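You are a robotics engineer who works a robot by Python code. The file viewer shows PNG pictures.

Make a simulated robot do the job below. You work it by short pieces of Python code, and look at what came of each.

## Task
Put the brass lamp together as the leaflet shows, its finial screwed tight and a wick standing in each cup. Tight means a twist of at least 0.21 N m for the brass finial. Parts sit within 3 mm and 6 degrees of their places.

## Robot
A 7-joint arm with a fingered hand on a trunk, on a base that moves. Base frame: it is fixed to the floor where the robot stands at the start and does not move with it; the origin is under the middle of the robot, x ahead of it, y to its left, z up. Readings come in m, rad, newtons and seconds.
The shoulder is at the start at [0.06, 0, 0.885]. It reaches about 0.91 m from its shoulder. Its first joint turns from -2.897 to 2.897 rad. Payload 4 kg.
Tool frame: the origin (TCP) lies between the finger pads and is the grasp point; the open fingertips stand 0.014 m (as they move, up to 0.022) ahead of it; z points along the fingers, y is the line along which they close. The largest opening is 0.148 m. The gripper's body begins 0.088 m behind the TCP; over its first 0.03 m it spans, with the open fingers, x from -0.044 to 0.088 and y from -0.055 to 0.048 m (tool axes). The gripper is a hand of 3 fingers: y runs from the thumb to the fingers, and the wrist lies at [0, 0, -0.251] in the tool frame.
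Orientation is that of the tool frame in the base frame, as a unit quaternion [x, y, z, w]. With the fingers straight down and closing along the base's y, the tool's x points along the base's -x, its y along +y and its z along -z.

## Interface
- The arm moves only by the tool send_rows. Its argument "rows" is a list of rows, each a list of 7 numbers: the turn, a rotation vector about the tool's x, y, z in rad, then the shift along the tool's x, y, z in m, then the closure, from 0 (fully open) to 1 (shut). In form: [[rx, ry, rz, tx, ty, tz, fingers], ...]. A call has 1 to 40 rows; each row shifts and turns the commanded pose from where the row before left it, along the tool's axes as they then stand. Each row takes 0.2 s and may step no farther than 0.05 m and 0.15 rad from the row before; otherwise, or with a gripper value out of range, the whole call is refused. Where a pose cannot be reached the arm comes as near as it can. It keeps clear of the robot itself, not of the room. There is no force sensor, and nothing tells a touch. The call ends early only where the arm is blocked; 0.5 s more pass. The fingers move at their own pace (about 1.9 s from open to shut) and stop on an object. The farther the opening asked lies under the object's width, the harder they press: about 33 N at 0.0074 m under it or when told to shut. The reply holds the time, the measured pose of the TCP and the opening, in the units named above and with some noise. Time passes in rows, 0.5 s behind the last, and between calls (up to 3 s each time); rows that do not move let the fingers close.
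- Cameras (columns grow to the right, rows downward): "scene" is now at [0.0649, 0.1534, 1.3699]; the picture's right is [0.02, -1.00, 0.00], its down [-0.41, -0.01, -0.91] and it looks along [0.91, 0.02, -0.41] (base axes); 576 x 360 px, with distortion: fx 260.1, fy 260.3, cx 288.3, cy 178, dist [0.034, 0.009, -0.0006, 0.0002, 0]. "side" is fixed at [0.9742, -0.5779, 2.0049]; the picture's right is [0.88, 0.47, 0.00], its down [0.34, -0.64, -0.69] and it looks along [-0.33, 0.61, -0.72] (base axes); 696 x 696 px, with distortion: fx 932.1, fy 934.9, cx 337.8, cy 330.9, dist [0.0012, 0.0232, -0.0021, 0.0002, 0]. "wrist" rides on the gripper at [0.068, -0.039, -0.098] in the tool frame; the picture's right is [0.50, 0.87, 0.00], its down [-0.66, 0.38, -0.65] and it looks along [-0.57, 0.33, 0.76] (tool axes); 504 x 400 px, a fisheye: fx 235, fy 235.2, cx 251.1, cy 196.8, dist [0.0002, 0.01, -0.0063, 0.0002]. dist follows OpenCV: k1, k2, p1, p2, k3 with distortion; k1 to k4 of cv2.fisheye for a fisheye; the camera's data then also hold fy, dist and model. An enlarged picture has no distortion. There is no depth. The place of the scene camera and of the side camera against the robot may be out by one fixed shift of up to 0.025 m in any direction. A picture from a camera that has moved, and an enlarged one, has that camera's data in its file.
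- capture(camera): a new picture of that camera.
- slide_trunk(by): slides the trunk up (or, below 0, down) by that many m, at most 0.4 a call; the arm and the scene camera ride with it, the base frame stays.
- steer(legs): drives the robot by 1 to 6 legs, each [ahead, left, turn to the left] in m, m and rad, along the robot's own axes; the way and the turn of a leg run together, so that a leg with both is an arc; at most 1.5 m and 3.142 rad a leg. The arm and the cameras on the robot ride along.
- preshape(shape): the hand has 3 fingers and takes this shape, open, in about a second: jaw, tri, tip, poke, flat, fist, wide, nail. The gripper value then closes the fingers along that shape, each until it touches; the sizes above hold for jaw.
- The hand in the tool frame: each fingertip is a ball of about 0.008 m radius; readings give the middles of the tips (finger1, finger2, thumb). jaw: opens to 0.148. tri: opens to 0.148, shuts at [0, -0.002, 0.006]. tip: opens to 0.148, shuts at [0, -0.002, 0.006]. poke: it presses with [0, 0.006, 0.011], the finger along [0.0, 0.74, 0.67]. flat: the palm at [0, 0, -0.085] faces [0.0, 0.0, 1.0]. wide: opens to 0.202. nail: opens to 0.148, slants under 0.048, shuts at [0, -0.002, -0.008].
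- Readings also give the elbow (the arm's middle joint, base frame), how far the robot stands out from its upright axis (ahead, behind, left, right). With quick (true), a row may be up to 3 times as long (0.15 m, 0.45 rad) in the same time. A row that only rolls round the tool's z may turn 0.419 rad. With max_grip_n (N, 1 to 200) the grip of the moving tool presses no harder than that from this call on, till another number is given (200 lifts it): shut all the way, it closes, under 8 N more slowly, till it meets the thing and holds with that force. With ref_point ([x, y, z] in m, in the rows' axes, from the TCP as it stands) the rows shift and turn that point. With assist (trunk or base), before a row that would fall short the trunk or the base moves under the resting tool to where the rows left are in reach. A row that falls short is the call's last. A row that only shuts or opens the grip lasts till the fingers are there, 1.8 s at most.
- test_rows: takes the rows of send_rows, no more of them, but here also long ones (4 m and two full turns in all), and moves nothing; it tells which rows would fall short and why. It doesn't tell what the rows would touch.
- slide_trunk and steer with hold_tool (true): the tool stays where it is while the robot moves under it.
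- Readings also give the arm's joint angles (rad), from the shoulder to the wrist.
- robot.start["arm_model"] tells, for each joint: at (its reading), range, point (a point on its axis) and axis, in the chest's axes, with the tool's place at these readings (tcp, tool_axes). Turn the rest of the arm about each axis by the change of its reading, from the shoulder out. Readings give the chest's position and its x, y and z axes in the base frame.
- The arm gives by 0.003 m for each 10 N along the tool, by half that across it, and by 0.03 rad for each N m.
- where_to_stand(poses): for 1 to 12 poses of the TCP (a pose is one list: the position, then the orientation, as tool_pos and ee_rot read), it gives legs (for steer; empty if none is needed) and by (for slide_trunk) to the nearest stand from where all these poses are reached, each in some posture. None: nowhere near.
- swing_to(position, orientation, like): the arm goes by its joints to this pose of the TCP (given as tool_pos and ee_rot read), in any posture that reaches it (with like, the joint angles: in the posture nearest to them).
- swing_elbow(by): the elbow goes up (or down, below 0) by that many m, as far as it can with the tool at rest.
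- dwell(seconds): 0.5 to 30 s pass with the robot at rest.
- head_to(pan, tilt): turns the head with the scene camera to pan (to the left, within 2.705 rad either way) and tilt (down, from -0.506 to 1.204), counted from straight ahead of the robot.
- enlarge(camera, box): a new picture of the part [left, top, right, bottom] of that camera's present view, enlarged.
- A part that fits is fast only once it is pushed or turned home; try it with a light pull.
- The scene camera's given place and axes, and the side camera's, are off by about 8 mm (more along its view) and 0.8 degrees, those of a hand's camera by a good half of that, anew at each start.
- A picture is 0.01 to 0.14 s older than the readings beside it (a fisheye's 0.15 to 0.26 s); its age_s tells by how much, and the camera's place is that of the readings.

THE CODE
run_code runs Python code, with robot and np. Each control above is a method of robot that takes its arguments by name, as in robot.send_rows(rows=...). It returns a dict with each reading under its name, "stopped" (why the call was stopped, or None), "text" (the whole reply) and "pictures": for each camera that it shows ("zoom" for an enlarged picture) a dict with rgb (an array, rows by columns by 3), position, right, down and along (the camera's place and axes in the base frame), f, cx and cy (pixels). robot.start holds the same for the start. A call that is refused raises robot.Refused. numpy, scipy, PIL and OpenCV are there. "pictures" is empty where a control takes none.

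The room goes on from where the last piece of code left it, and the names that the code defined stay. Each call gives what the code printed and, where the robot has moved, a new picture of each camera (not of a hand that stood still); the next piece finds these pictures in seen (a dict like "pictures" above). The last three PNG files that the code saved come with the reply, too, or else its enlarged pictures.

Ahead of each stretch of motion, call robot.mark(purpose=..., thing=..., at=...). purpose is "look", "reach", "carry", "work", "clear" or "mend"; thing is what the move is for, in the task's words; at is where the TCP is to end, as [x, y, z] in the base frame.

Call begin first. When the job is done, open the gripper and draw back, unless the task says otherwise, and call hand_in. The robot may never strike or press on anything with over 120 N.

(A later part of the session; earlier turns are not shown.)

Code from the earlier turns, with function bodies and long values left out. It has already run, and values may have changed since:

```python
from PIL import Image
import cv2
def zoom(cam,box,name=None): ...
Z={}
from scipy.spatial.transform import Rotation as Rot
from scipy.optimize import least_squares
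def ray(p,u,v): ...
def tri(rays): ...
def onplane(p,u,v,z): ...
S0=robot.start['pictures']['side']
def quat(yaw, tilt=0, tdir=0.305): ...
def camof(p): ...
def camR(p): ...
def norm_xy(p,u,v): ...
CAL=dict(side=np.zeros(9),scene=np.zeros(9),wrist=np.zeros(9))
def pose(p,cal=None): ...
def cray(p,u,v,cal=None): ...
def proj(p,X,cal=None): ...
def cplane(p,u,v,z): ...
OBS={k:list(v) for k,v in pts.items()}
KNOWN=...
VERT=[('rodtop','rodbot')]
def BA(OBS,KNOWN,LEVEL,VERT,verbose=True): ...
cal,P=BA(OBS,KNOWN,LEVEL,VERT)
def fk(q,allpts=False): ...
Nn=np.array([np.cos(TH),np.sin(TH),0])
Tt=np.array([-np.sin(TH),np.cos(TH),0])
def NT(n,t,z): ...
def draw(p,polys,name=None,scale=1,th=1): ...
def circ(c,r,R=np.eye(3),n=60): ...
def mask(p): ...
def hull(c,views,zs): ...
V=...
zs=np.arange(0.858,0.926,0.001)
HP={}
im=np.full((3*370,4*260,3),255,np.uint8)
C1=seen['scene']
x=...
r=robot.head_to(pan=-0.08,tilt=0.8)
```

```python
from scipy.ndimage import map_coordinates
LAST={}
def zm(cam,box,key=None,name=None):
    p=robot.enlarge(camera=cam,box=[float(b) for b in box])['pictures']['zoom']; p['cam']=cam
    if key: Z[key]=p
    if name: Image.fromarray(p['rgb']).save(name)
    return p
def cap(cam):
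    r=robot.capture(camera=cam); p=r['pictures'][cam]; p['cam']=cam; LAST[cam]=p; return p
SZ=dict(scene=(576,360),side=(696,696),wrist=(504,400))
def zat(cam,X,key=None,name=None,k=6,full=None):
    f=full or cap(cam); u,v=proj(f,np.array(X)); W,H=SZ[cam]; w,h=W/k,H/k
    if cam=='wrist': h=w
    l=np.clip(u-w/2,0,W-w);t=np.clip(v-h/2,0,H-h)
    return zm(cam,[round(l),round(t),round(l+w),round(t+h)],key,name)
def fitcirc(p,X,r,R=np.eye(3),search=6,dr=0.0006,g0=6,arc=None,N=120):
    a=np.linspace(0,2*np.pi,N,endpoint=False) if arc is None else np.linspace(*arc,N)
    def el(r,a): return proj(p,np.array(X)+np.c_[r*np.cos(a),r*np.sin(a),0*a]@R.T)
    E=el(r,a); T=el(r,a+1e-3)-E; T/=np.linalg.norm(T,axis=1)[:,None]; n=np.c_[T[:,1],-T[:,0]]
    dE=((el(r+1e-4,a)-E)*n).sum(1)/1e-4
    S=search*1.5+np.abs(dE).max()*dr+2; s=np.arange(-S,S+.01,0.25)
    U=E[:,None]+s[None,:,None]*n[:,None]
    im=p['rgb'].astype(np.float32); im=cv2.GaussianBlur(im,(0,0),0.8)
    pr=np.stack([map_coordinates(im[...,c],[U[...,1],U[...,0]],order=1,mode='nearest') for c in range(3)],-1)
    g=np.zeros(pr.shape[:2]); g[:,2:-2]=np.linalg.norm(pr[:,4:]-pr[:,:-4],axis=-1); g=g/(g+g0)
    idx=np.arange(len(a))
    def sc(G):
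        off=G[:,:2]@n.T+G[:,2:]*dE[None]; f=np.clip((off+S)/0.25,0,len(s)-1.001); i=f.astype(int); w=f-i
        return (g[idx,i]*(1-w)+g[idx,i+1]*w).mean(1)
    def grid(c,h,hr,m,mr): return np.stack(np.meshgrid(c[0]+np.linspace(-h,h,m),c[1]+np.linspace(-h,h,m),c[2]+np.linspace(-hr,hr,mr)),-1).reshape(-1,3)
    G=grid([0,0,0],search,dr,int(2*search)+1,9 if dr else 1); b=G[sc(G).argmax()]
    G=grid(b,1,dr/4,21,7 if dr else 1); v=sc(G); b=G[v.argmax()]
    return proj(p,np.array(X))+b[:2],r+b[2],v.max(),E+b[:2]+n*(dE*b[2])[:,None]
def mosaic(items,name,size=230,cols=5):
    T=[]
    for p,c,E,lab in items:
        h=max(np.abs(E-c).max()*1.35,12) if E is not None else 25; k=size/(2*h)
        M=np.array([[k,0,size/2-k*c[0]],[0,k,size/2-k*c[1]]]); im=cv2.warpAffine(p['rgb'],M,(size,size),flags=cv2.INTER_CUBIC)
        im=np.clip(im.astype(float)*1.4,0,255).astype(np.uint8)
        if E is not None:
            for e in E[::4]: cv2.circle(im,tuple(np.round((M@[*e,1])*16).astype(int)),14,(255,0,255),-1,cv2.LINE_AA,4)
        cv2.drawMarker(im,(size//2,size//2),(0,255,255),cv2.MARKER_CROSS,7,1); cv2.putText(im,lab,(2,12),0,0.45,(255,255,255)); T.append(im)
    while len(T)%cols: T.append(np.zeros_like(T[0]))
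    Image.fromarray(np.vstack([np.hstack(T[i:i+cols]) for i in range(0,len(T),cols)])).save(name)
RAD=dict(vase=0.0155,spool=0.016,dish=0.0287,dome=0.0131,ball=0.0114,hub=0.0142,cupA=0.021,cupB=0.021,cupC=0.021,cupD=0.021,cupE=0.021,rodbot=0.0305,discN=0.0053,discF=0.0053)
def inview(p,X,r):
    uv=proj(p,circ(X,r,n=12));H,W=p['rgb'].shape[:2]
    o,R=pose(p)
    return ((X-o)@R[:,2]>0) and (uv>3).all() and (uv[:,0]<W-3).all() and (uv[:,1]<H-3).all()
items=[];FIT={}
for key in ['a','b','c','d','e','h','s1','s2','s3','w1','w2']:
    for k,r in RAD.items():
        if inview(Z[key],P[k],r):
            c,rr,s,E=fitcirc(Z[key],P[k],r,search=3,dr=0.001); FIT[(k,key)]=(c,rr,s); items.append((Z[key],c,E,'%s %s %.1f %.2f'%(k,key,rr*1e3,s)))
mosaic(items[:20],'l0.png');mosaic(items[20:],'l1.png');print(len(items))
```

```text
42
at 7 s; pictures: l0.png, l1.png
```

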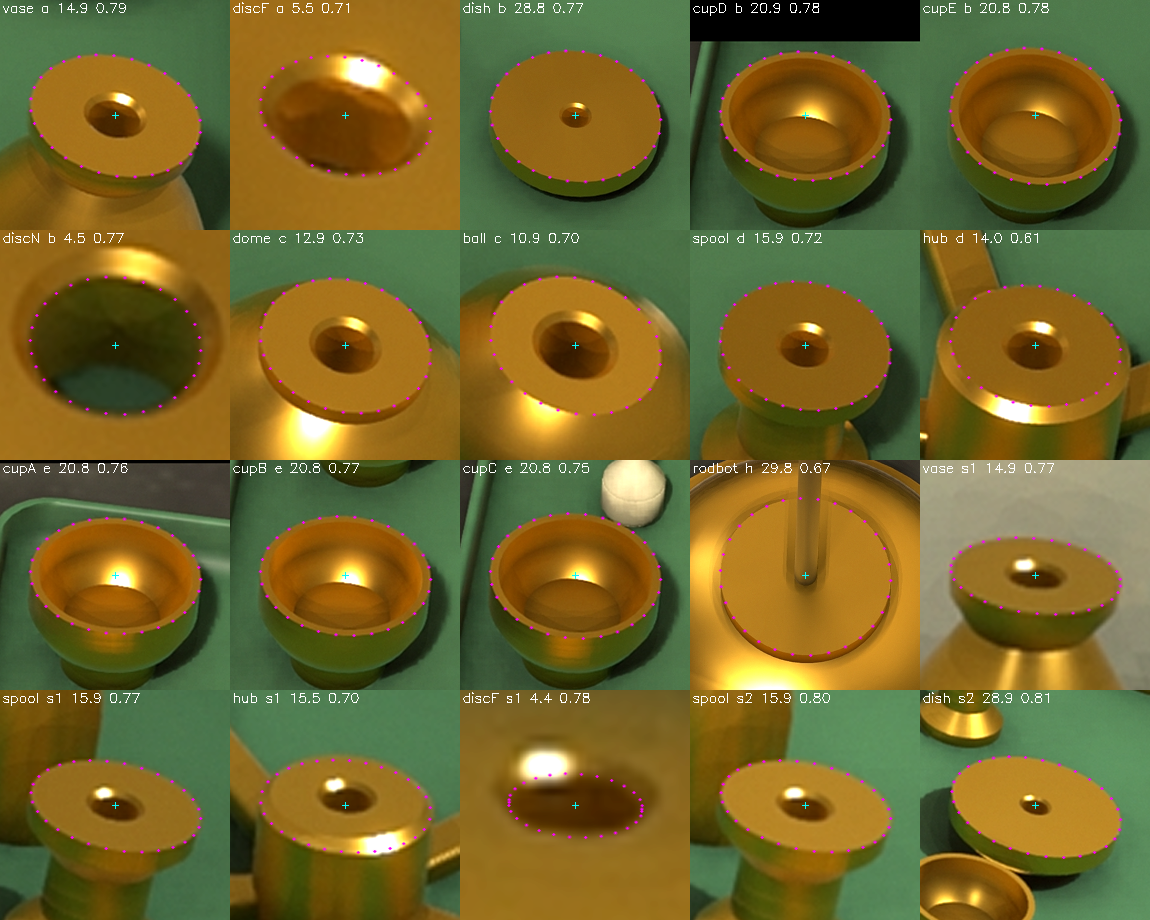

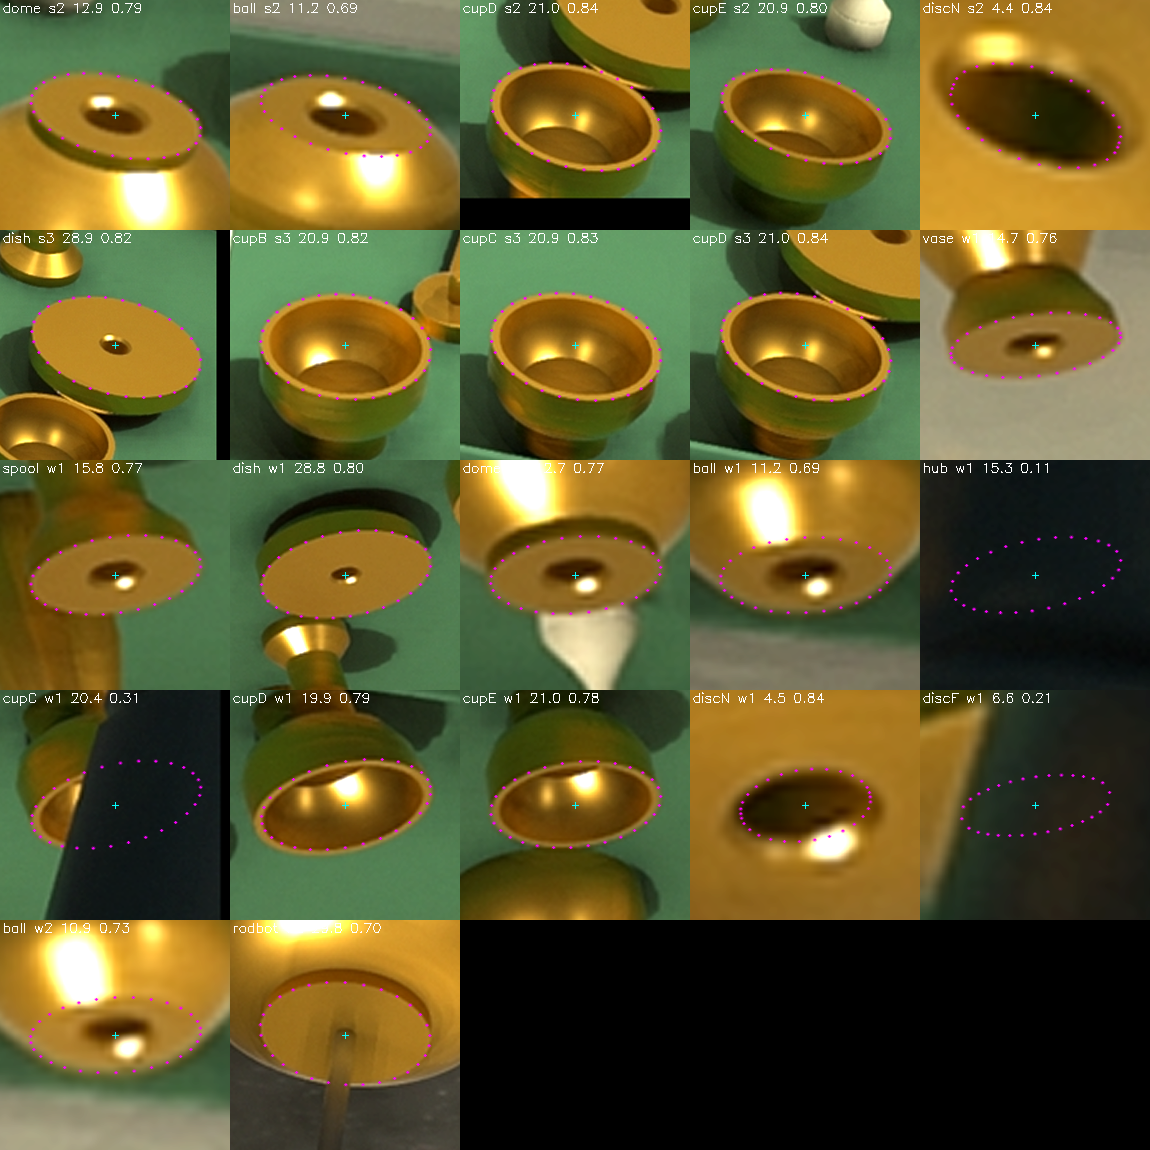

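```python
RAD=dict(vase=0.015,spool=0.016,dish=0.029,dome=0.013,ball=0.011,hub=0.014,cupA=0.021,cupB=0.021,cupC=0.021,cupD=0.021,cupE=0.021,rodbot=0.030)
for k in RAD: OBS[k]=[]
bad={('hub','s1'),('hub','w1'),('cupC','w1'),('cupD','w1'),('ball','s2')}
for (k,key),(c,rr,s) in FIT.items():
    if k in RAD and (k,key) not in bad: OBS[k].append((key,*c))
OBS['hub'].append(('s1',166.5,214))
def autofit(keys,names=None,search=5,minscore=0.6,name='l0.png',skip=()):
    items=[];out=[]
    for key in keys:
        for k in (names or RAD):
            r=RAD[k]*0.996
            if inview(Z[key],P[k],r) and (k,key) not in skip:
                c,rr,s,E=fitcirc(Z[key],P[k],r,search=search,dr=0); d=c-proj(Z[key],P[k])
                items.append((Z[key],c,E,'%s %s %.2f %.1f %.1f'%(k,key,s,*d)))
                if s>minscore: out.append((k,key,c))
    if items: mosaic(items,name,size=200,cols=6)
    return out
f=cap('scene')
zat('scene',(P['dome']+P['spool'])/2,'s10',full=f);zat('scene',P['hub'],'s11',full=f);zat('scene',P['rodbot'],'s12',full=f);zat('scene',P['rodtop'],'s13','l1.png',full=f)
f=cap('wrist')
zat('wrist',P['spool'],'w10',full=f);zat('wrist',P['hub'],'w11',full=f);zat('wrist',(P['rodbot']+P['rodtop'])/2,'w12','l2.png',full=f,k=5)
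new=autofit(['s10','s11','s12','w10','w11','w12'],search=7)
print(proj(Z['s13'],P['rodtop']),proj(Z['w12'],P['rodtop']))
```

```text
[285.88588337 178.28596163] [237.75505677 408.47521589]
at 7 s; pictures: l1.png, l2.png, l0.png
```

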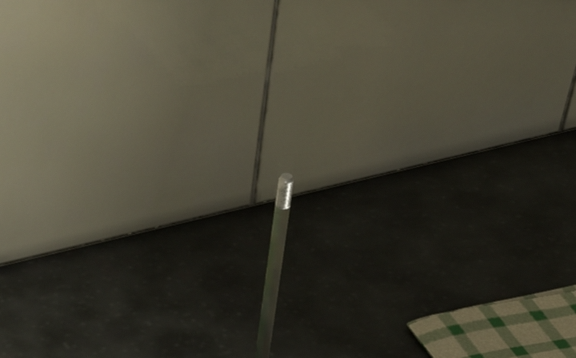

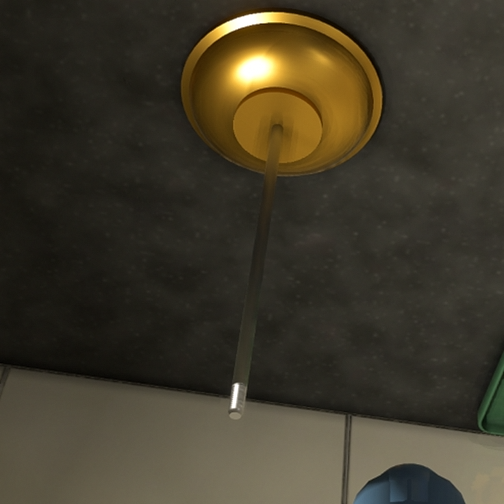

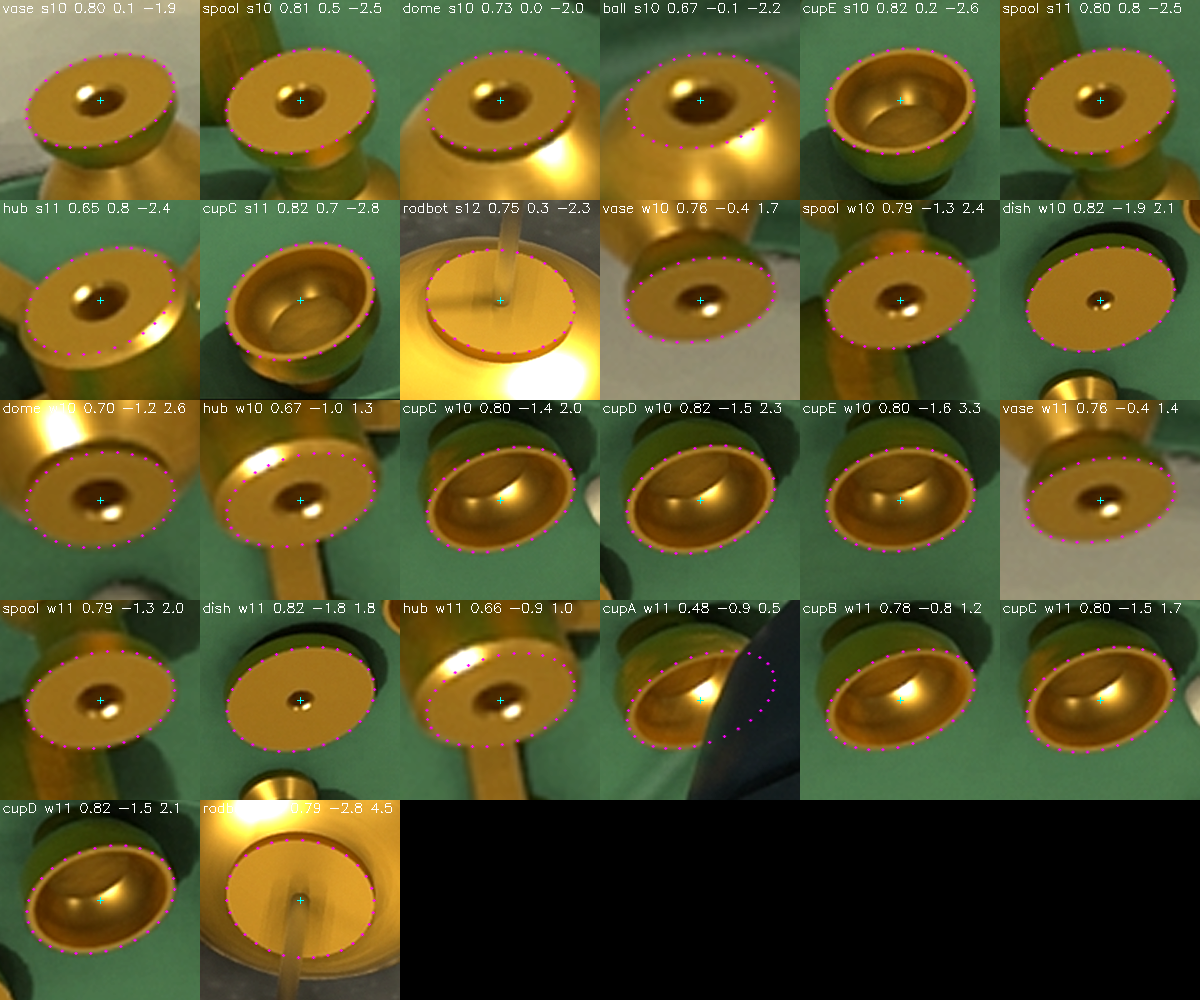

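```python
for k,key,c in new: OBS[k].append((key,*c))
OBS['rodtop']=[('f',348.5,93.5),('s13',286.5,176.3),('w12',235,415.5)]
LEVEL=[['w1','w2','w3','w4','w5'],['cupB','cupC','cupD','cupE'],['p1','p2','p3','p4'],['discF','discN']]
OBS.pop('cupA',None)
def gid(p): return (p['cam'],)+tuple(np.round(p['position'],3))+tuple(np.round(p['along'],2))
NU={}
def pose(p,cal=None,nu=None):
    c=(cal or CAL)[p['cam']]; R=p.get('_R')
    if R is None: R=p['_R']=camR(p)
    o=np.array(p['position'])+R@c[3:6]+c[6:9]; R=R@Rot.from_rotvec(c[:3]).as_matrix()
    if nu is not None: o=o+nu[3:]; R=R@Rot.from_rotvec(nu[:3]).as_matrix()
    return o,R
def BA(OBS,KNOWN,LEVEL,VERT,verbose=1,HELD=()):
    names=list(OBS); ni={k:i for i,k in enumerate(names)}
    X0=np.array([tri([cray(Z[a],u,v) for a,u,v in OBS[k]])[0] for k in names])
    G={};rep=[]
    def g(p):
        k=gid(p)
        if k not in G: G[k]=len(G);rep.append(p)
        return G[k]
    ob=[(ni[k],g(Z[a]),*norm_xy(Z[a],u,v),Z[a]['f']/(0.4 if k in RAD else 1.0)) for k in names for a,u,v in OBS[k]]
    ob=np.array(ob);oi=ob[:,0].astype(int);og=ob[:,1].astype(int)
    KN=[(X,g(Z[a]),norm_xy(Z[a],u,v),s) for X,a,u,v,s in KNOWN]
    ng=len(G);o0=27+6*ng
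    sn=np.array([[1e-5]*6 if p['cam']=='side' else [0.0015]*3+[0.0005]*3 for p in rep])
    def unpack(x): return dict(side=x[:9],scene=x[9:18],wrist=x[18:27]),x[27:o0].reshape(-1,6),x[o0:].reshape(-1,3)
    def res(x):
        cal,nu,X=unpack(x); ps=[pose(p,cal,n) for p,n in zip(rep,nu)]; O=np.array([a for a,b in ps]);RR=np.array([b for a,b in ps])
        c=np.einsum('ij,ijk->ik',X[oi]-O[og],RR[og]); r=list(((c[:,:2]/c[:,2:]-ob[:,2:4])*ob[:,4:5]).ravel())
        for Xk,gi,xy,s in KN:
            c=(Xk-O[gi])@RR[gi]; r+=list((c[:2]/c[2]-xy)*c[2]/s)
        for L in LEVEL:
            z=X[[ni[k] for k in L],2]; r+=list((z-z.mean())/0.0002)
        for a,b in VERT: r+=list((X[ni[a]]-X[ni[b]])[:2]/0.0003)
        for k,Xk,s in HELD: r+=list((X[ni[k]]-Xk)/s)
        for n,sr,st,sh in [('side',0.009,0.006,0.012),('scene',0.012,0.006,0.012),('wrist',0.005,0.003,1e-5)]:
            r+=list(cal[n][:3]/sr)+list(cal[n][3:6]/st)+list(cal[n][6:]/sh)
        r+=list((nu/sn).ravel())
        return np.array(r)
    x0=np.concatenate([CAL['side'],CAL['scene'],CAL['wrist'],np.zeros(6*ng),X0.ravel()])
    s=least_squares(res,x0,x_scale=0.001,loss='soft_l1',f_scale=2,max_nfev=40)
    cal,nu,X=unpack(s.x); sd=np.sqrt(np.diag(np.linalg.inv(s.jac.T@s.jac)))
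    if verbose:
        for i,k in enumerate(cal): print(k,(cal[k]*1e3).round(1),(sd[9*i:9*i+6]*1e3).round(1))
        for k,i in G.items(): print(k[:4],(nu[i]*1e3).round(1))
        rr=s.fun[:2*len(ob)].reshape(-1,2)
        for i,k in enumerate(names): print(k,X[i].round(4),(sd[o0+3*i:o0+3+3*i]*1e3).round(1),'maxres',np.abs(rr[oi==i]).max().round(1))
    return cal,dict(zip(names,X))
cal,P_=BA(OBS,KNOWN,LEVEL,VERT); CAL.update(cal); P.update(P_)
P['cupA']=cplane(Z['e'],*FIT[('cupA','e')][0],P['cupB'][2]);P['p5']=cplane(Z['d'],318,66,P['p1'][2])
print('edge',(cplane(S0,122,690,0.86)@Nn).round(3),(cplane(S0,312,147,0.86)@Nn).round(3))
print('spokes',[cplane(Z['w5'],a[0]/1.5,a[1]/1.5,0.266).round(3) for a in [(158,358),(281,520),(439,581)]], 'wheel',cplane(Z['w5'],66/1.5,90/1.5,0.05).round(3))
```

```text
side [-1.1  4.8  3.6 -0.3 -3.1  0.4 -5.7  8.4  7.6] [1.1 3.  3.  5.5 5.7 5.5]
scene [ 31.  -10.    2.8  -3.5   0.   -2.6  -4.4  14.6   8. ] [1.8 3.4 2.8 2.  3.9 3.4]
wrist [-2.9  2.1  4.3  1.  -1.4  1.8 -0.   0.  -0. ] [1.6 2.9 3.1 1.5 1.4 1.9]
('side', np.float64(0.974), np.float64(-0.578), np.float64(2.005)) [-0.  0.  0. -0.  0.  0.]
('scene', np.float64(0.037), np.float64(0.218), np.float64(1.348)) [ 0.6 -0.6  0.2 -0.   0.   0. ]
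('wrist', np.float64(0.29), np.float64(-0.184), np.float64(1.232)) [-1.  -0.2 -0.5  0.2  0.1  0.1]
('scene', np.float64(0.045), np.float64(0.143), np.float64(1.588)) [-0.2  0.6 -0.4 -0.  -0.   0.1]
('wrist', np.float64(0.292), np.float64(-0.185), np.float64(1.496)) [ 0.7  0.4  0.9 -0.2 -0.1 -0.1]
('scene', np.float64(0.065), np.float64(0.153), np.float64(1.37)) [-0.1 -0.2  0.2  0.   0.  -0.1]
discF [0.8166 0.6322 0.8728] [3.6 3.7 2.2] maxres 0.3
vase [0.8481 0.5245 0.9225] [3.4 3.4 2.1] maxres 1.0
spool [0.7355 0.3832 0.9008] [2.8 2.8 2.1] maxres 0.6
dish [0.6753 0.3383 0.8818] [2.6 2.6 2.1] maxres 0.4
discN [0.6764 0.2394 0.8727] [2.4 2.4 2.1] maxres 0.7
dome [0.8256 0.3294 0.8968] [2.8 2.9 2.1] maxres 0.3
ball [0.9011 0.2999 0.8927] [3.  3.1 2.1] maxres 1.0
fin [0.7813 0.414  0.9247] [3.  3.  2.1] maxres 1.0
w1 [0.8696 0.4138 0.8906] [3.1 3.2 2.1] maxres 0.5
w2 [0.8779 0.3804 0.8907] [3.1 3.2 2.1] maxres 0.7
w3 [0.9183 0.3573 0.8906] [3.1 3.2 2.1] maxres 0.9
w4 [0.8341 0.266  0.8907] [2.7 2.8 2.1] maxres 1.4
cupE [0.7424 0.2669 0.8918] [2.5 2.6 2.1] maxres 0.3
cupD [0.602  0.3399 0.8919] [2.5 2.5 2.1] maxres 0.6
hub [0.6927 0.5263 0.8888] [3.1 3.1 2.1] maxres 0.4
p1 [0.7394 0.5877 0.8759] [3.4 3.5 2.2] maxres 0.5
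p2 [0.7661 0.501  0.8759] [3.2 3.2 2.2] maxres 1.3
p3 [0.691  0.4486 0.876 ] [2.9 3.  2.2] maxres 1.1
p4 [0.6179 0.5034 0.8759] [3.  3.  2.2] maxres 0.9
w5 [0.5767 0.4549 0.8906] [2.8 2.8 2.1] maxres 0.2
cupC [0.5834 0.4023 0.8918] [2.6 2.6 2.1] maxres 0.4
cupB [0.558  0.5052 0.8917] [2.9 2.9 2.1] maxres 0.3
rodtop [ 0.7266 -0.0355  1.1405] [2.1 2.1 1.8] maxres 0.6
rodbot [ 0.7265 -0.0355  0.8992] [2.1 2.1 2.1] maxres 0.4
edge 0.405 0.401
spokes [array([ 0.238, -0.132,  0.266]), array([ 0.268, -0.001,  0.266]), array([0.237, 0.131, 0.266])] wheel [ 0.135 -0.265  0.05 ]
at 7 s; pictures: none, as the robot has not moved
```

```python
D=NT(0.14,0.11,0)
r=robot.steer(legs=[[float(D[0]),float(D[1]),0.0]]); print(r['text'])
b=np.array(r['robot x, y, heading'][:2]+[0]) if isinstance(r['robot x, y, heading'],list) else np.append(r['robot x, y, heading'][:2],0)
print(b@Nn,b@Tt)
```

```text
time_s: 8.5
tool_pos: [0.4588, -0.0029, 1.3957]
ee_rot: [0.0, 1.0, 0.0, 0.0]
width: 0.1477
shape: jaw
fingertips: [[0.0706, 0.0412, 0.0062], [-0.0711, 0.0414, 0.0056], [0.0007, -0.0819, 0.0068]]
joint angles: [-0.248, 0.061, -0.763, 1.108, 0.045, 1.99, -2.066]
elbow: [0.2131, 0.1283, 1.4856]
trunk travel left (down, up): [-0.583, 0.007]
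robot x, y, heading: [0.1016, 0.1394, 0.001]
stands out: [0.442, 0.354, 0.327, 0.309]
chest position: [0.1008, 0.1427, 1.1473]
chest axes: [[1.0, 0.0, 0.0002], [0.0, 1.0, 0.0001], [-0.0002, -0.0001, 1.0]]
head pan, tilt: [-0.079, 0.799]
0.1377402327670508 0.10383904986698723
at 8 s; pictures: scene, wrist, side
```

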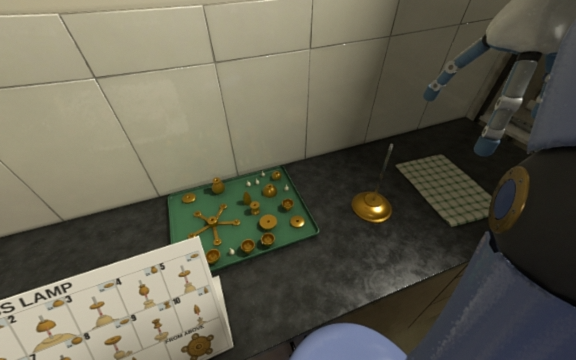

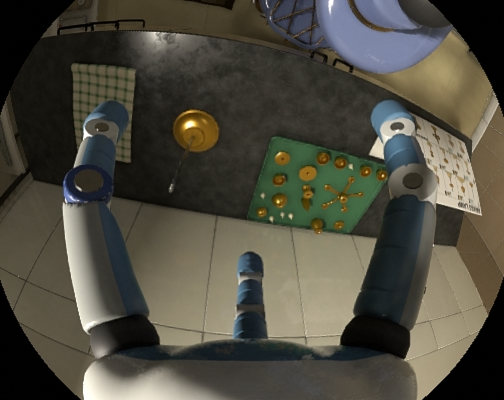

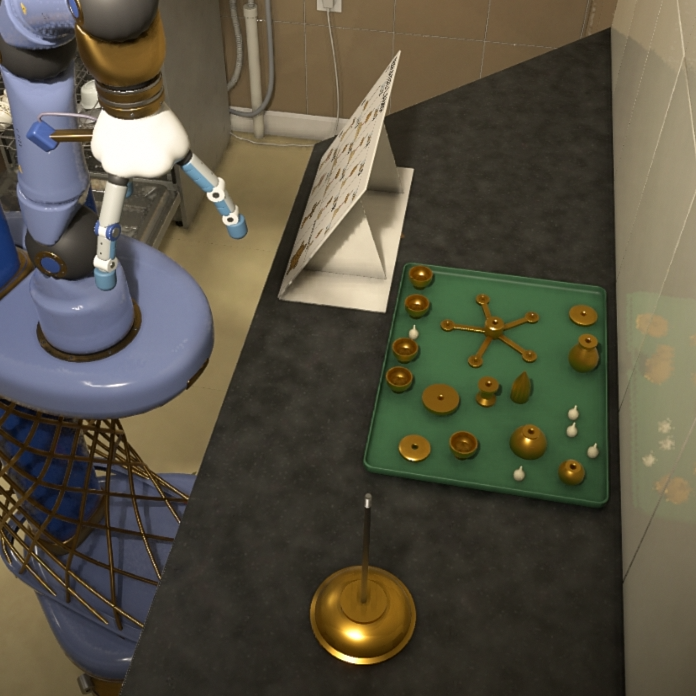

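```python
ST=r
f=cap('scene')
zat('scene',(P['dome']+P['spool'])/2,'s20',full=f);zat('scene',P['hub'],'s21',full=f);zat('scene',P['rodbot'],'s22',full=f);zat('scene',P['rodtop'],'s23',full=f)
f=cap('wrist')
zat('wrist',P['spool'],'w20',full=f);zat('wrist',P['hub'],'w21',full=f);zat('wrist',(P['rodbot']+P['rodtop'])/2,'w22',full=f,k=5)
new=autofit(['s20','s21','s22','w20','w21','w22'],search=8)
items=[]
for key in ['f','s13','w12','s23','w22']:
    c,rr,s,E=fitcirc(Z[key],P['rodtop'],0.003,search=4,dr=0); items.append((Z[key],c,E,'%s %.2f %.1f %.1f'%(key,s,*c)))
mosaic(items,'l1.png')
zm('side',[20,40,280,300],'hand','l2.png');
```

```text
at 8 s; pictures: l0.png, l1.png, l2.png
```

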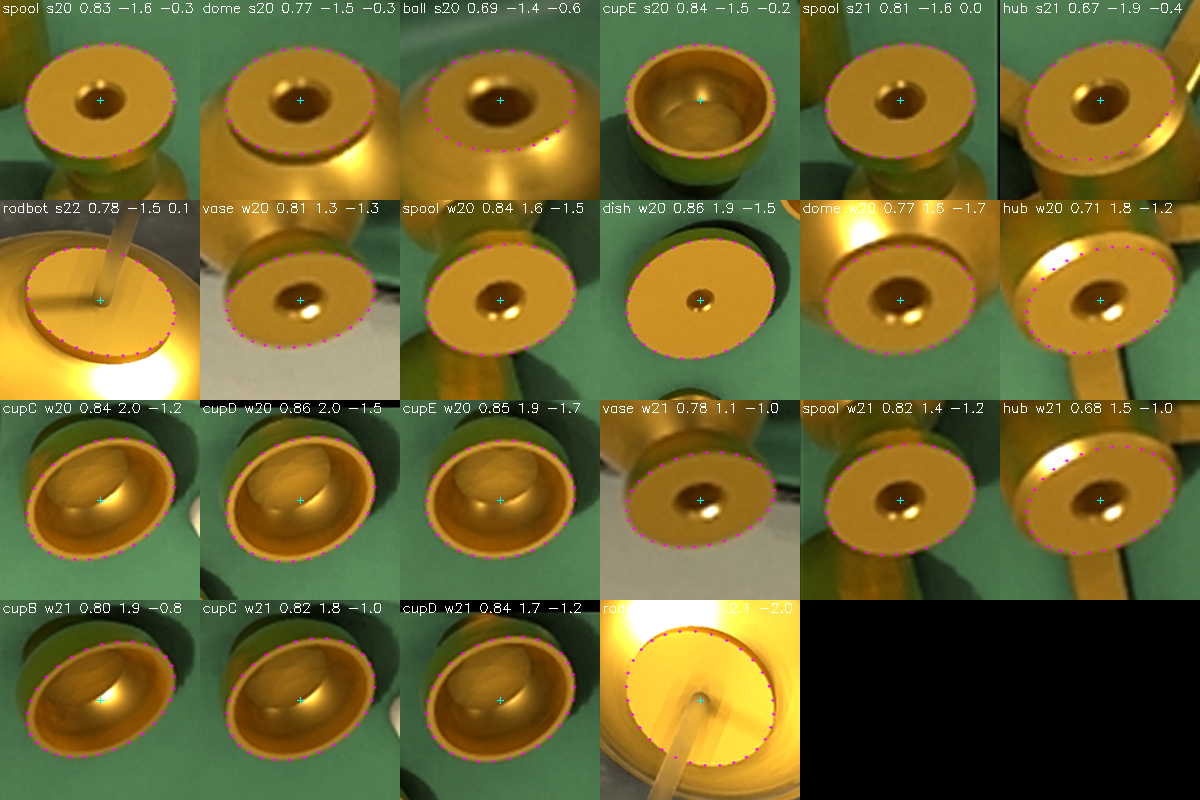

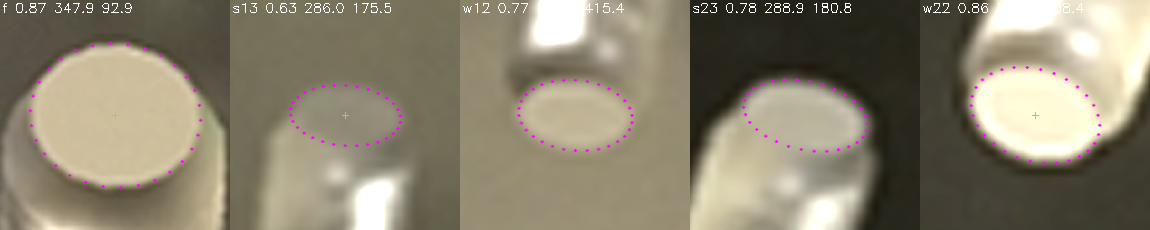

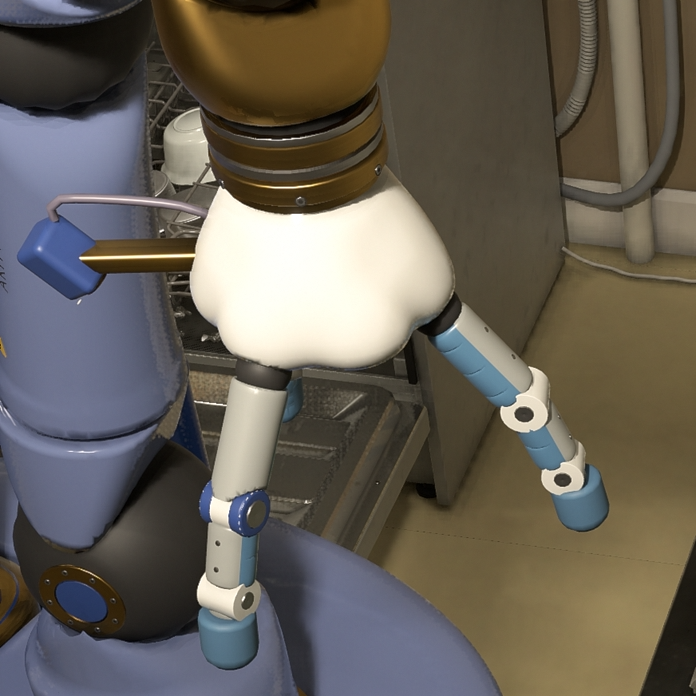

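```python
for k,key,c in new: OBS[k].append((key,*c))
OBS['rodtop']=[(it[3].split()[0],*it[1]) for it in items]; RAD['rodtop']=0.003
cal,P_=BA(OBS,KNOWN,LEVEL,VERT,verbose=0); CAL.update(cal); P.update(P_)
print({k:(v*1e3).round(1).tolist() for k,v in CAL.items()}); print({k:P[k].round(4).tolist() for k in ['dome','rodtop','rodbot','discN','vase']})
from scipy.spatial.transform import Slerp
RD=Rot.from_quat([0,1,0,0]); deg=np.pi/180
def ori(f1az,tilt=0,tdir=None):
    "finger1 points to base azimuth f1az; the fingers lean by tilt toward azimuth tdir"
    tdir=f1az if tdir is None else tdir
    return Rot.from_rotvec(np.array([np.sin(tdir),-np.cos(tdir),0])*tilt)*Rot.from_euler('z',f1az-150*deg)*RD
CMD=dict(p=np.array(ST['tool_pos'],float),R=Rot.from_quat(ST['ee_rot']),g=0.0)
def shoulder(): return np.array(ST['chest position'])+np.array(ST['chest axes'])[0]*0.06
def path(wps,vmax=0.04,wmax=0.13,acc=0.012,rad=0.04,vend=None):
    "wps: (pos,rot,grip[,vmax]) ; rounded corners, eased ends; gives poses, one per row"
    Pn=[CMD['p']]+[np.array(w[0],float) for w in wps]; Rn=[CMD['R']]+[w[1] for w in wps]; Gn=[CMD['g']]+[w[2] for w in wps]
    Vn=[w[3] if len(w)>3 else vmax for w in wps]
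    L=np.array([max(np.linalg.norm(Pn[i+1]-Pn[i]),(Rn[i].inv()*Rn[i+1]).magnitude()*0.02,1e-5) for i in range(len(wps))]); S=np.r_[0,np.cumsum(L)]
    s=np.linspace(0,S[-1],1500); X=np.stack([np.interp(s,S,np.array(Pn)[:,k]) for k in range(3)],1)
    for i in range(1,len(wps)):
        d=min(rad,L[i-1]*0.45,L[i]*0.45); m=np.abs(s-S[i])<d; u=((s[m]-S[i]+d)/(2*d))[:,None]
        A=Pn[i]+(Pn[i-1]-Pn[i])*d/L[i-1];B=Pn[i]+(Pn[i+1]-Pn[i])*d/L[i]; X[m]=(1-u)**2*A+2*u*(1-u)*Pn[i]+u*u*B
    sl=Slerp(S,Rot.concatenate(Rn)); RR=sl(np.clip(s,0,S[-1])); dw=(RR[:-1].inv()*RR[1:]).magnitude(); ds=s[1]-s[0]
    seg=np.clip(np.searchsorted(S,s[:-1]+ds/2)-1,0,len(wps)-1)
    v=np.minimum(np.array(Vn)[seg],wmax*ds/np.maximum(dw,1e-9)); v[0]=min(v[0],acc*0.5);v[-1]=min(v[-1],vend or acc*0.3)
    for i in range(1,len(v)): v[i]=min(v[i],np.sqrt(v[i-1]**2+2*acc*ds))
    for i in range(len(v)-2,-1,-1): v[i]=min(v[i],np.sqrt(v[i+1]**2+2*acc*ds))
    T=np.r_[0,np.cumsum(ds/v)]; n=max(int(np.ceil(T[-1])),1); sk=np.interp(np.linspace(0,T[-1],n+1)[1:],T,s)
    return [(np.array([np.interp(a,s,X[:,k]) for k in range(3)]),sl(min(a,S[-1])),float(np.interp(a,S,Gn))) for a in sk]
def torows(ps):
    p,R=CMD['p'],CMD['R'];rows=[]
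    for q,Q,g in ps:
        rows.append([*map(float,(R.inv()*Q).as_rotvec()),*map(float,R.inv().apply(q-p)),float(np.clip(g,0,1))]);p,R=q,Q
    return rows
def test(ps): 
    r=robot.test_rows(rows=torows(ps)); print(r['text']); return r
def go(ps,verbose=True,**kw):
    global ST
    for i in range(0,len(ps),40):
        ch=ps[i:i+40]; ST=robot.send_rows(rows=torows(ch),**kw)
        CMD.update(p=ch[-1][0].copy(),R=ch[-1][1],g=ch[-1][2])
        if ST['stopped']: print('STOPPED',ST['text']); raise RuntimeError('stopped')
    e=np.array(ST['tool_pos'])-CMD['p']; er=(Rot.from_quat(ST['ee_rot'])*CMD['R'].inv()).as_rotvec()
    if verbose: print('t',ST['time_s'],'rows',len(ps),'pos',ST['tool_pos'],'err mm',(e*1e3).round(1),'mrad',(er*1e3).round(1),'w',ST['width'],'tips',ST['fingertips'],'q',ST['joint angles'],'elbow',ST['elbow'],'trunk',ST['trunk travel left (down, up)'])
    return ST
def clo(w): return 1-w/0.148
def az(X): d=np.array(X)-shoulder(); return np.arctan2(d[1],d[0])
def reach(p,R): return np.linalg.norm(np.array(p)+R.apply([0,0,-0.251])-shoulder())
ZF=0.8635
a=az(P['dome']);print(a/deg)
for tl in [6,7,8,9,10,12]:
    R=ori(a,tl*deg); G=np.r_[P['dome'][:2],ZF+0.012]-R.apply([0,0,0.0134])
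    ps=path([(G+[0,0,0.07],R,0.5),(G,R,0.5)])
    print(tl,reach(G,R).round(4),len(ps)); test(ps)
```

```text
{'side': [-1.1, 3.2, 2.3, -0.0, -3.1, 0.6, -5.1, 9.9, 6.7], 'scene': [31.0, -11.2, 1.4, -3.7, -0.1, -1.9, -5.0, 13.3, 7.6], 'wrist': [-2.9, 2.5, 2.2, 1.0, -1.2, 2.0, -0.0, 0.0, -0.0]}
{'dome': [0.8245, 0.3297, 0.8968], 'rodtop': [0.7263, -0.0349, 1.1404], 'rodbot': [0.7262, -0.0349, 0.8991], 'discN': [0.6756, 0.2396, 0.8727], 'vase': [0.8466, 0.5246, 0.9225]}
15.734368359868496
6 0.662 23
every row is in reach
fingertips at the last pose, as now bent (base frame): [[0.903, 0.353, 0.893], [0.805, 0.251, 0.88], [0.766, 0.388, 0.88]]
7 0.6574 23
every row is in reach
fingertips at the last pose, as now bent (base frame): [[0.903, 0.353, 0.894], [0.805, 0.251, 0.879], [0.767, 0.388, 0.879]]
8 0.6528 23
every row is in reach
fingertips at the last pose, as now bent (base frame): [[0.903, 0.352, 0.895], [0.805, 0.251, 0.878], [0.766, 0.388, 0.878]]
9 0.6483 23
every row is in reach
fingertips at the last pose, as now bent (base frame): [[0.902, 0.353, 0.897], [0.805, 0.251, 0.877], [0.766, 0.388, 0.877]]
10 0.6437 23
every row is in reach
fingertips at the last pose, as now bent (base frame): [[0.902, 0.352, 0.898], [0.805, 0.251, 0.876], [0.766, 0.388, 0.877]]
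12 0.6347 23
every row is in reach
fingertips at the last pose, as now bent (base frame): [[0.901, 0.352, 0.9], [0.804, 0.251, 0.875], [0.766, 0.388, 0.875]]
at 8 s; pictures: scene, wrist, side
```

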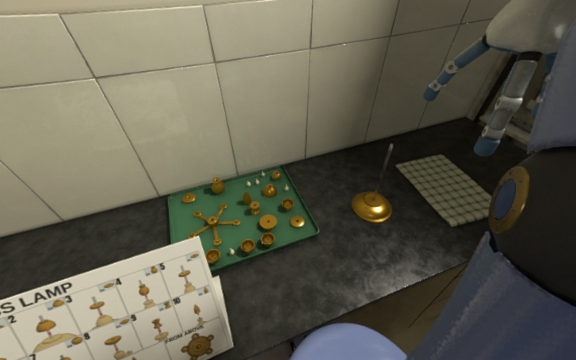

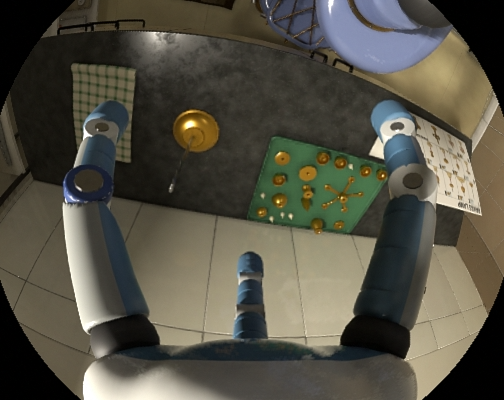

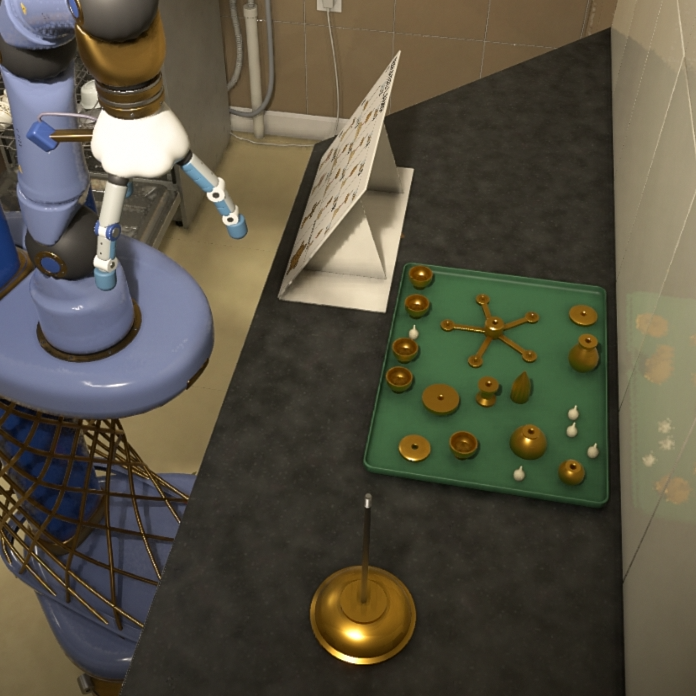

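```python
R=ori(az(P['dome']),7.5*deg); G=np.r_[P['dome'][:2],ZF+0.012]-R.apply([0,0,0.0134])
robot.mark(purpose="reach", thing="dome part of the lamp (step 2)", at=list(map(float,G)))
go(path([(G+[-0.01,0,0.11],R,clo(0.072)),(G+[0,0,0.045],R,clo(0.072))]))
f=cap('wrist')
zat('wrist',P['dome'],'w30','l1.png',full=f,k=3);zat('wrist',P['cupE'],'w31',full=f,k=3);zat('wrist',P['dish'],'w32',full=f,k=4);zat('wrist',P['rodbot'],'w33',full=f,k=5)
zat('side',P['dome']+[0,0,0.02],'t1','l2.png',k=4)
new=autofit(['w30','w31','w32','w33'],search=12)
```

```text
t 13.5 rows 23 pos [0.8227, 0.3309, 0.9351] err mm [-0.1  1.7  1.3] mrad [ 0.8 -2.1  5.3] w 0.0715 tips [[0.0376, 0.0221, 0.0061], [-0.0384, 0.0215, 0.0057], [-0.0002, -0.0435, 0.0059]] q [-0.431, 1.312, -0.661, 0.517, 0.667, 1.283, 0.883] elbow [0.4728, 0.2621, 1.207] trunk [-0.583, 0.007]
at 13 s; pictures: scene, wrist, side, l1.png, l2.png, l0.png
```

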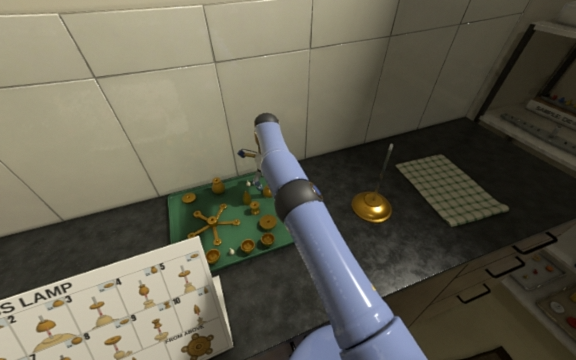

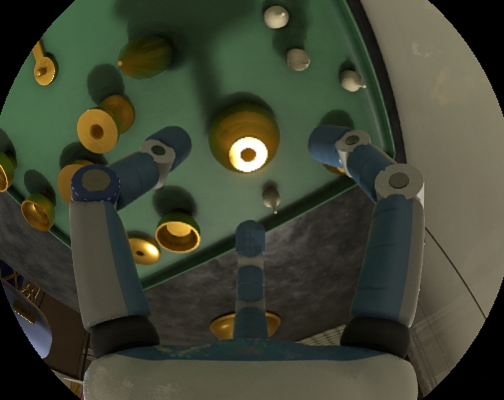

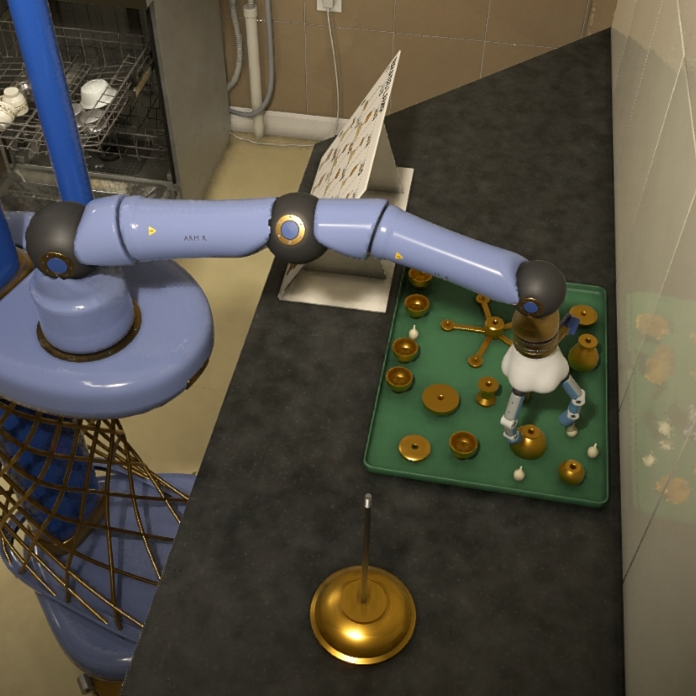

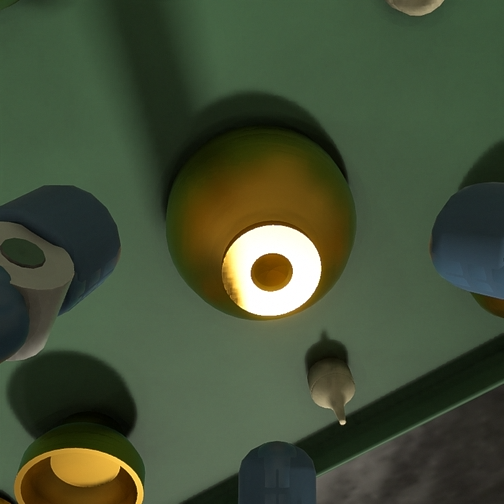

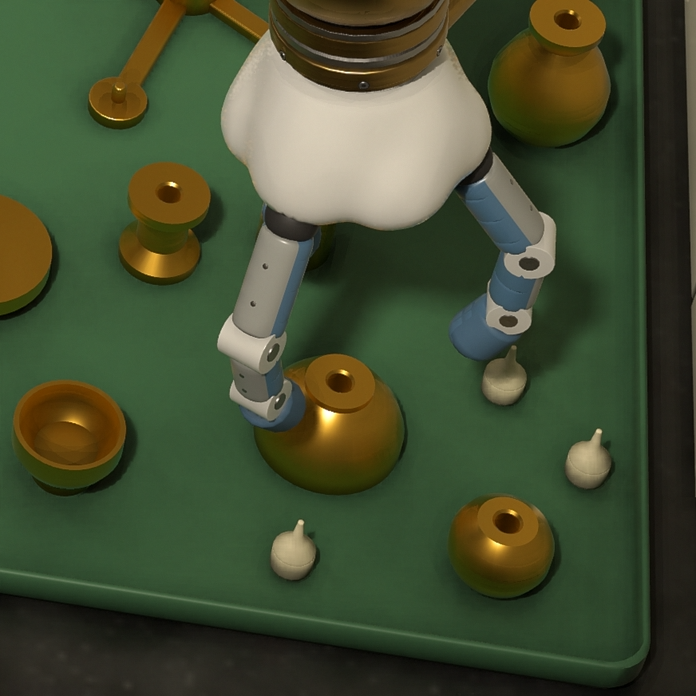

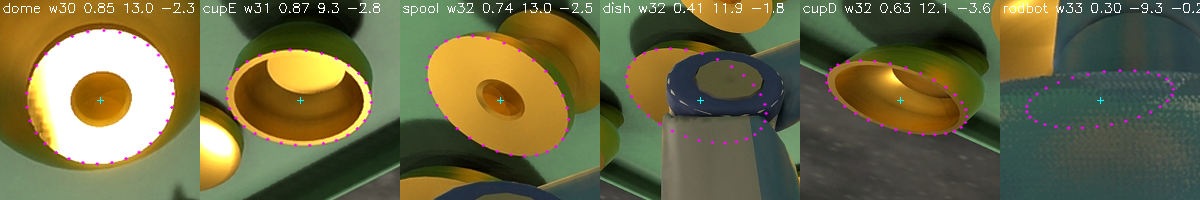

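```python
new=autofit(['w30','w31','w32'],names=['dome','cupE','spool','cupD'],search=20)
for k,key,c in new: OBS[k].append((key,*c))
OBS['w4'].append(('w30',342.5,422.5))
cal,P_=BA(OBS,KNOWN,LEVEL,VERT,verbose=1); CAL.update(cal); P.update(P_)
def tips():
    return np.array(ST['tool_pos'])+Rot.from_quat(ST['ee_rot']).apply(np.array(ST['fingertips']))
def ball_outline(p,X,r=0.008):
    o,_=pose(p); d=(X-o)/np.linalg.norm(X-o); u=np.cross(d,[0,0,1.]);u/=np.linalg.norm(u);v=np.cross(d,u)
    return circ(X,r,np.c_[u,v,d])
for key,n in [('t1','l1.png'),('w30','l2.png')]:
    draw(Z[key],[(ball_outline(Z[key],X),(255,0,255)) for X in tips()],n,1.5)
```

```text
side [-1.4  4.   2.6  0.  -3.   0.3 -4.2  8.6  7.5] [0.9 1.9 1.8 5.4 5.6 5.5]
scene [ 31.8 -10.2   1.9  -3.3  -0.3  -2.7  -3.6  13.9   6.6] [1.4 2.2 1.9 1.8 3.6 3.1]
wrist [-3.7  1.   2.3  0.2 -0.8  2.2 -0.   0.  -0. ] [1.1 1.8 2.  1.  1.1 1.4]
('side', np.float64(0.974), np.float64(-0.578), np.float64(2.005)) [-0.  0.  0. -0.  0.  0.]
('scene', np.float64(0.037), np.float64(0.218), np.float64(1.348)) [ 0.6 -0.6  0.2 -0.   0.   0. ]
('wrist', np.float64(0.29), np.float64(-0.184), np.float64(1.232)) [-0.5  0.1  0.3  0.1  0.  -0.1]
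('scene', np.float64(0.045), np.float64(0.143), np.float64(1.588)) [-0.   0.3 -0.1 -0.1 -0.   0.2]
('wrist', np.float64(0.292), np.float64(-0.185), np.float64(1.496)) [ 1.2  1.   1.8 -0.3  0.  -0.4]
('wrist', np.float64(0.393), np.float64(-0.041), np.float64(1.495)) [-0.3 -0.2 -0.9  0.2 -0.   0.4]
('scene', np.float64(0.146), np.float64(0.285), np.float64(1.588)) [-0.1  0.4 -0.3  0.1 -0.  -0.1]
('wrist', np.float64(0.83), np.float64(0.404), np.float64(1.041)) [-0.6 -0.8 -0.8 -0.1  0.   0.1]
('scene', np.float64(0.065), np.float64(0.153), np.float64(1.37)) [-0.2 -0.2  0.3  0.   0.1 -0.1]
discF [0.8173 0.6317 0.8726] [1.5 1.4 1.7] maxres 0.4
vase [0.849  0.524  0.9224] [1.3 1.1 1.7] maxres 1.1
spool [0.7365 0.3827 0.9006] [0.9 0.8 1.6] maxres 0.7
dish [0.6764 0.3378 0.8815] [0.9 0.7 1.6] maxres 0.4
discN [0.6776 0.2389 0.8725] [0.7 0.6 1.7] maxres 0.7
dome [0.8267 0.3289 0.8967] [0.9 0.8 1.6] maxres 0.4
ball [0.9022 0.2995 0.8927] [0.9 0.8 1.7] maxres 1.0
fin [0.7823 0.4135 0.9245] [1.  0.9 1.7] maxres 1.0
w1 [0.8706 0.4133 0.8905] [1.1 1.  1.7] maxres 0.5
w2 [0.879  0.38   0.8906] [1.  1.  1.7] maxres 0.8
w3 [0.9194 0.357  0.8905] [1.  1.  1.7] maxres 0.8
w4 [0.8352 0.2656 0.8906] [0.8 0.7 1.6] maxres 1.4
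cupE [0.7436 0.2664 0.8916] [0.7 0.6 1.6] maxres 0.4
cupD [0.6031 0.3393 0.8916] [0.9 0.7 1.6] maxres 0.7
hub [0.6936 0.5257 0.8886] [1.3 1.  1.7] maxres 0.5
p1 [0.7403 0.587  0.8757] [1.4 1.2 1.7] maxres 0.4
p2 [0.767  0.5005 0.8757] [1.2 1.1 1.7] maxres 1.2
p3 [0.692  0.448  0.8758] [1.1 1.  1.7] maxres 1.0
p4 [0.6188 0.5027 0.8757] [1.2 1.  1.7] maxres 1.0
w5 [0.5777 0.4541 0.8905] [1.1 1.  1.7] maxres 0.4
cupC [0.5845 0.4016 0.8915] [1.  0.8 1.6] maxres 0.5
cupB [0.5589 0.5044 0.8915] [1.2 1.  1.6] maxres 0.3
rodtop [ 0.728  -0.0358  1.1403] [0.6 0.4 1.6] maxres 0.5
rodbot [ 0.728  -0.0359  0.8989] [0.6 0.4 1.6] maxres 0.5
at 13 s; pictures: l0.png, l1.png, l2.png
```

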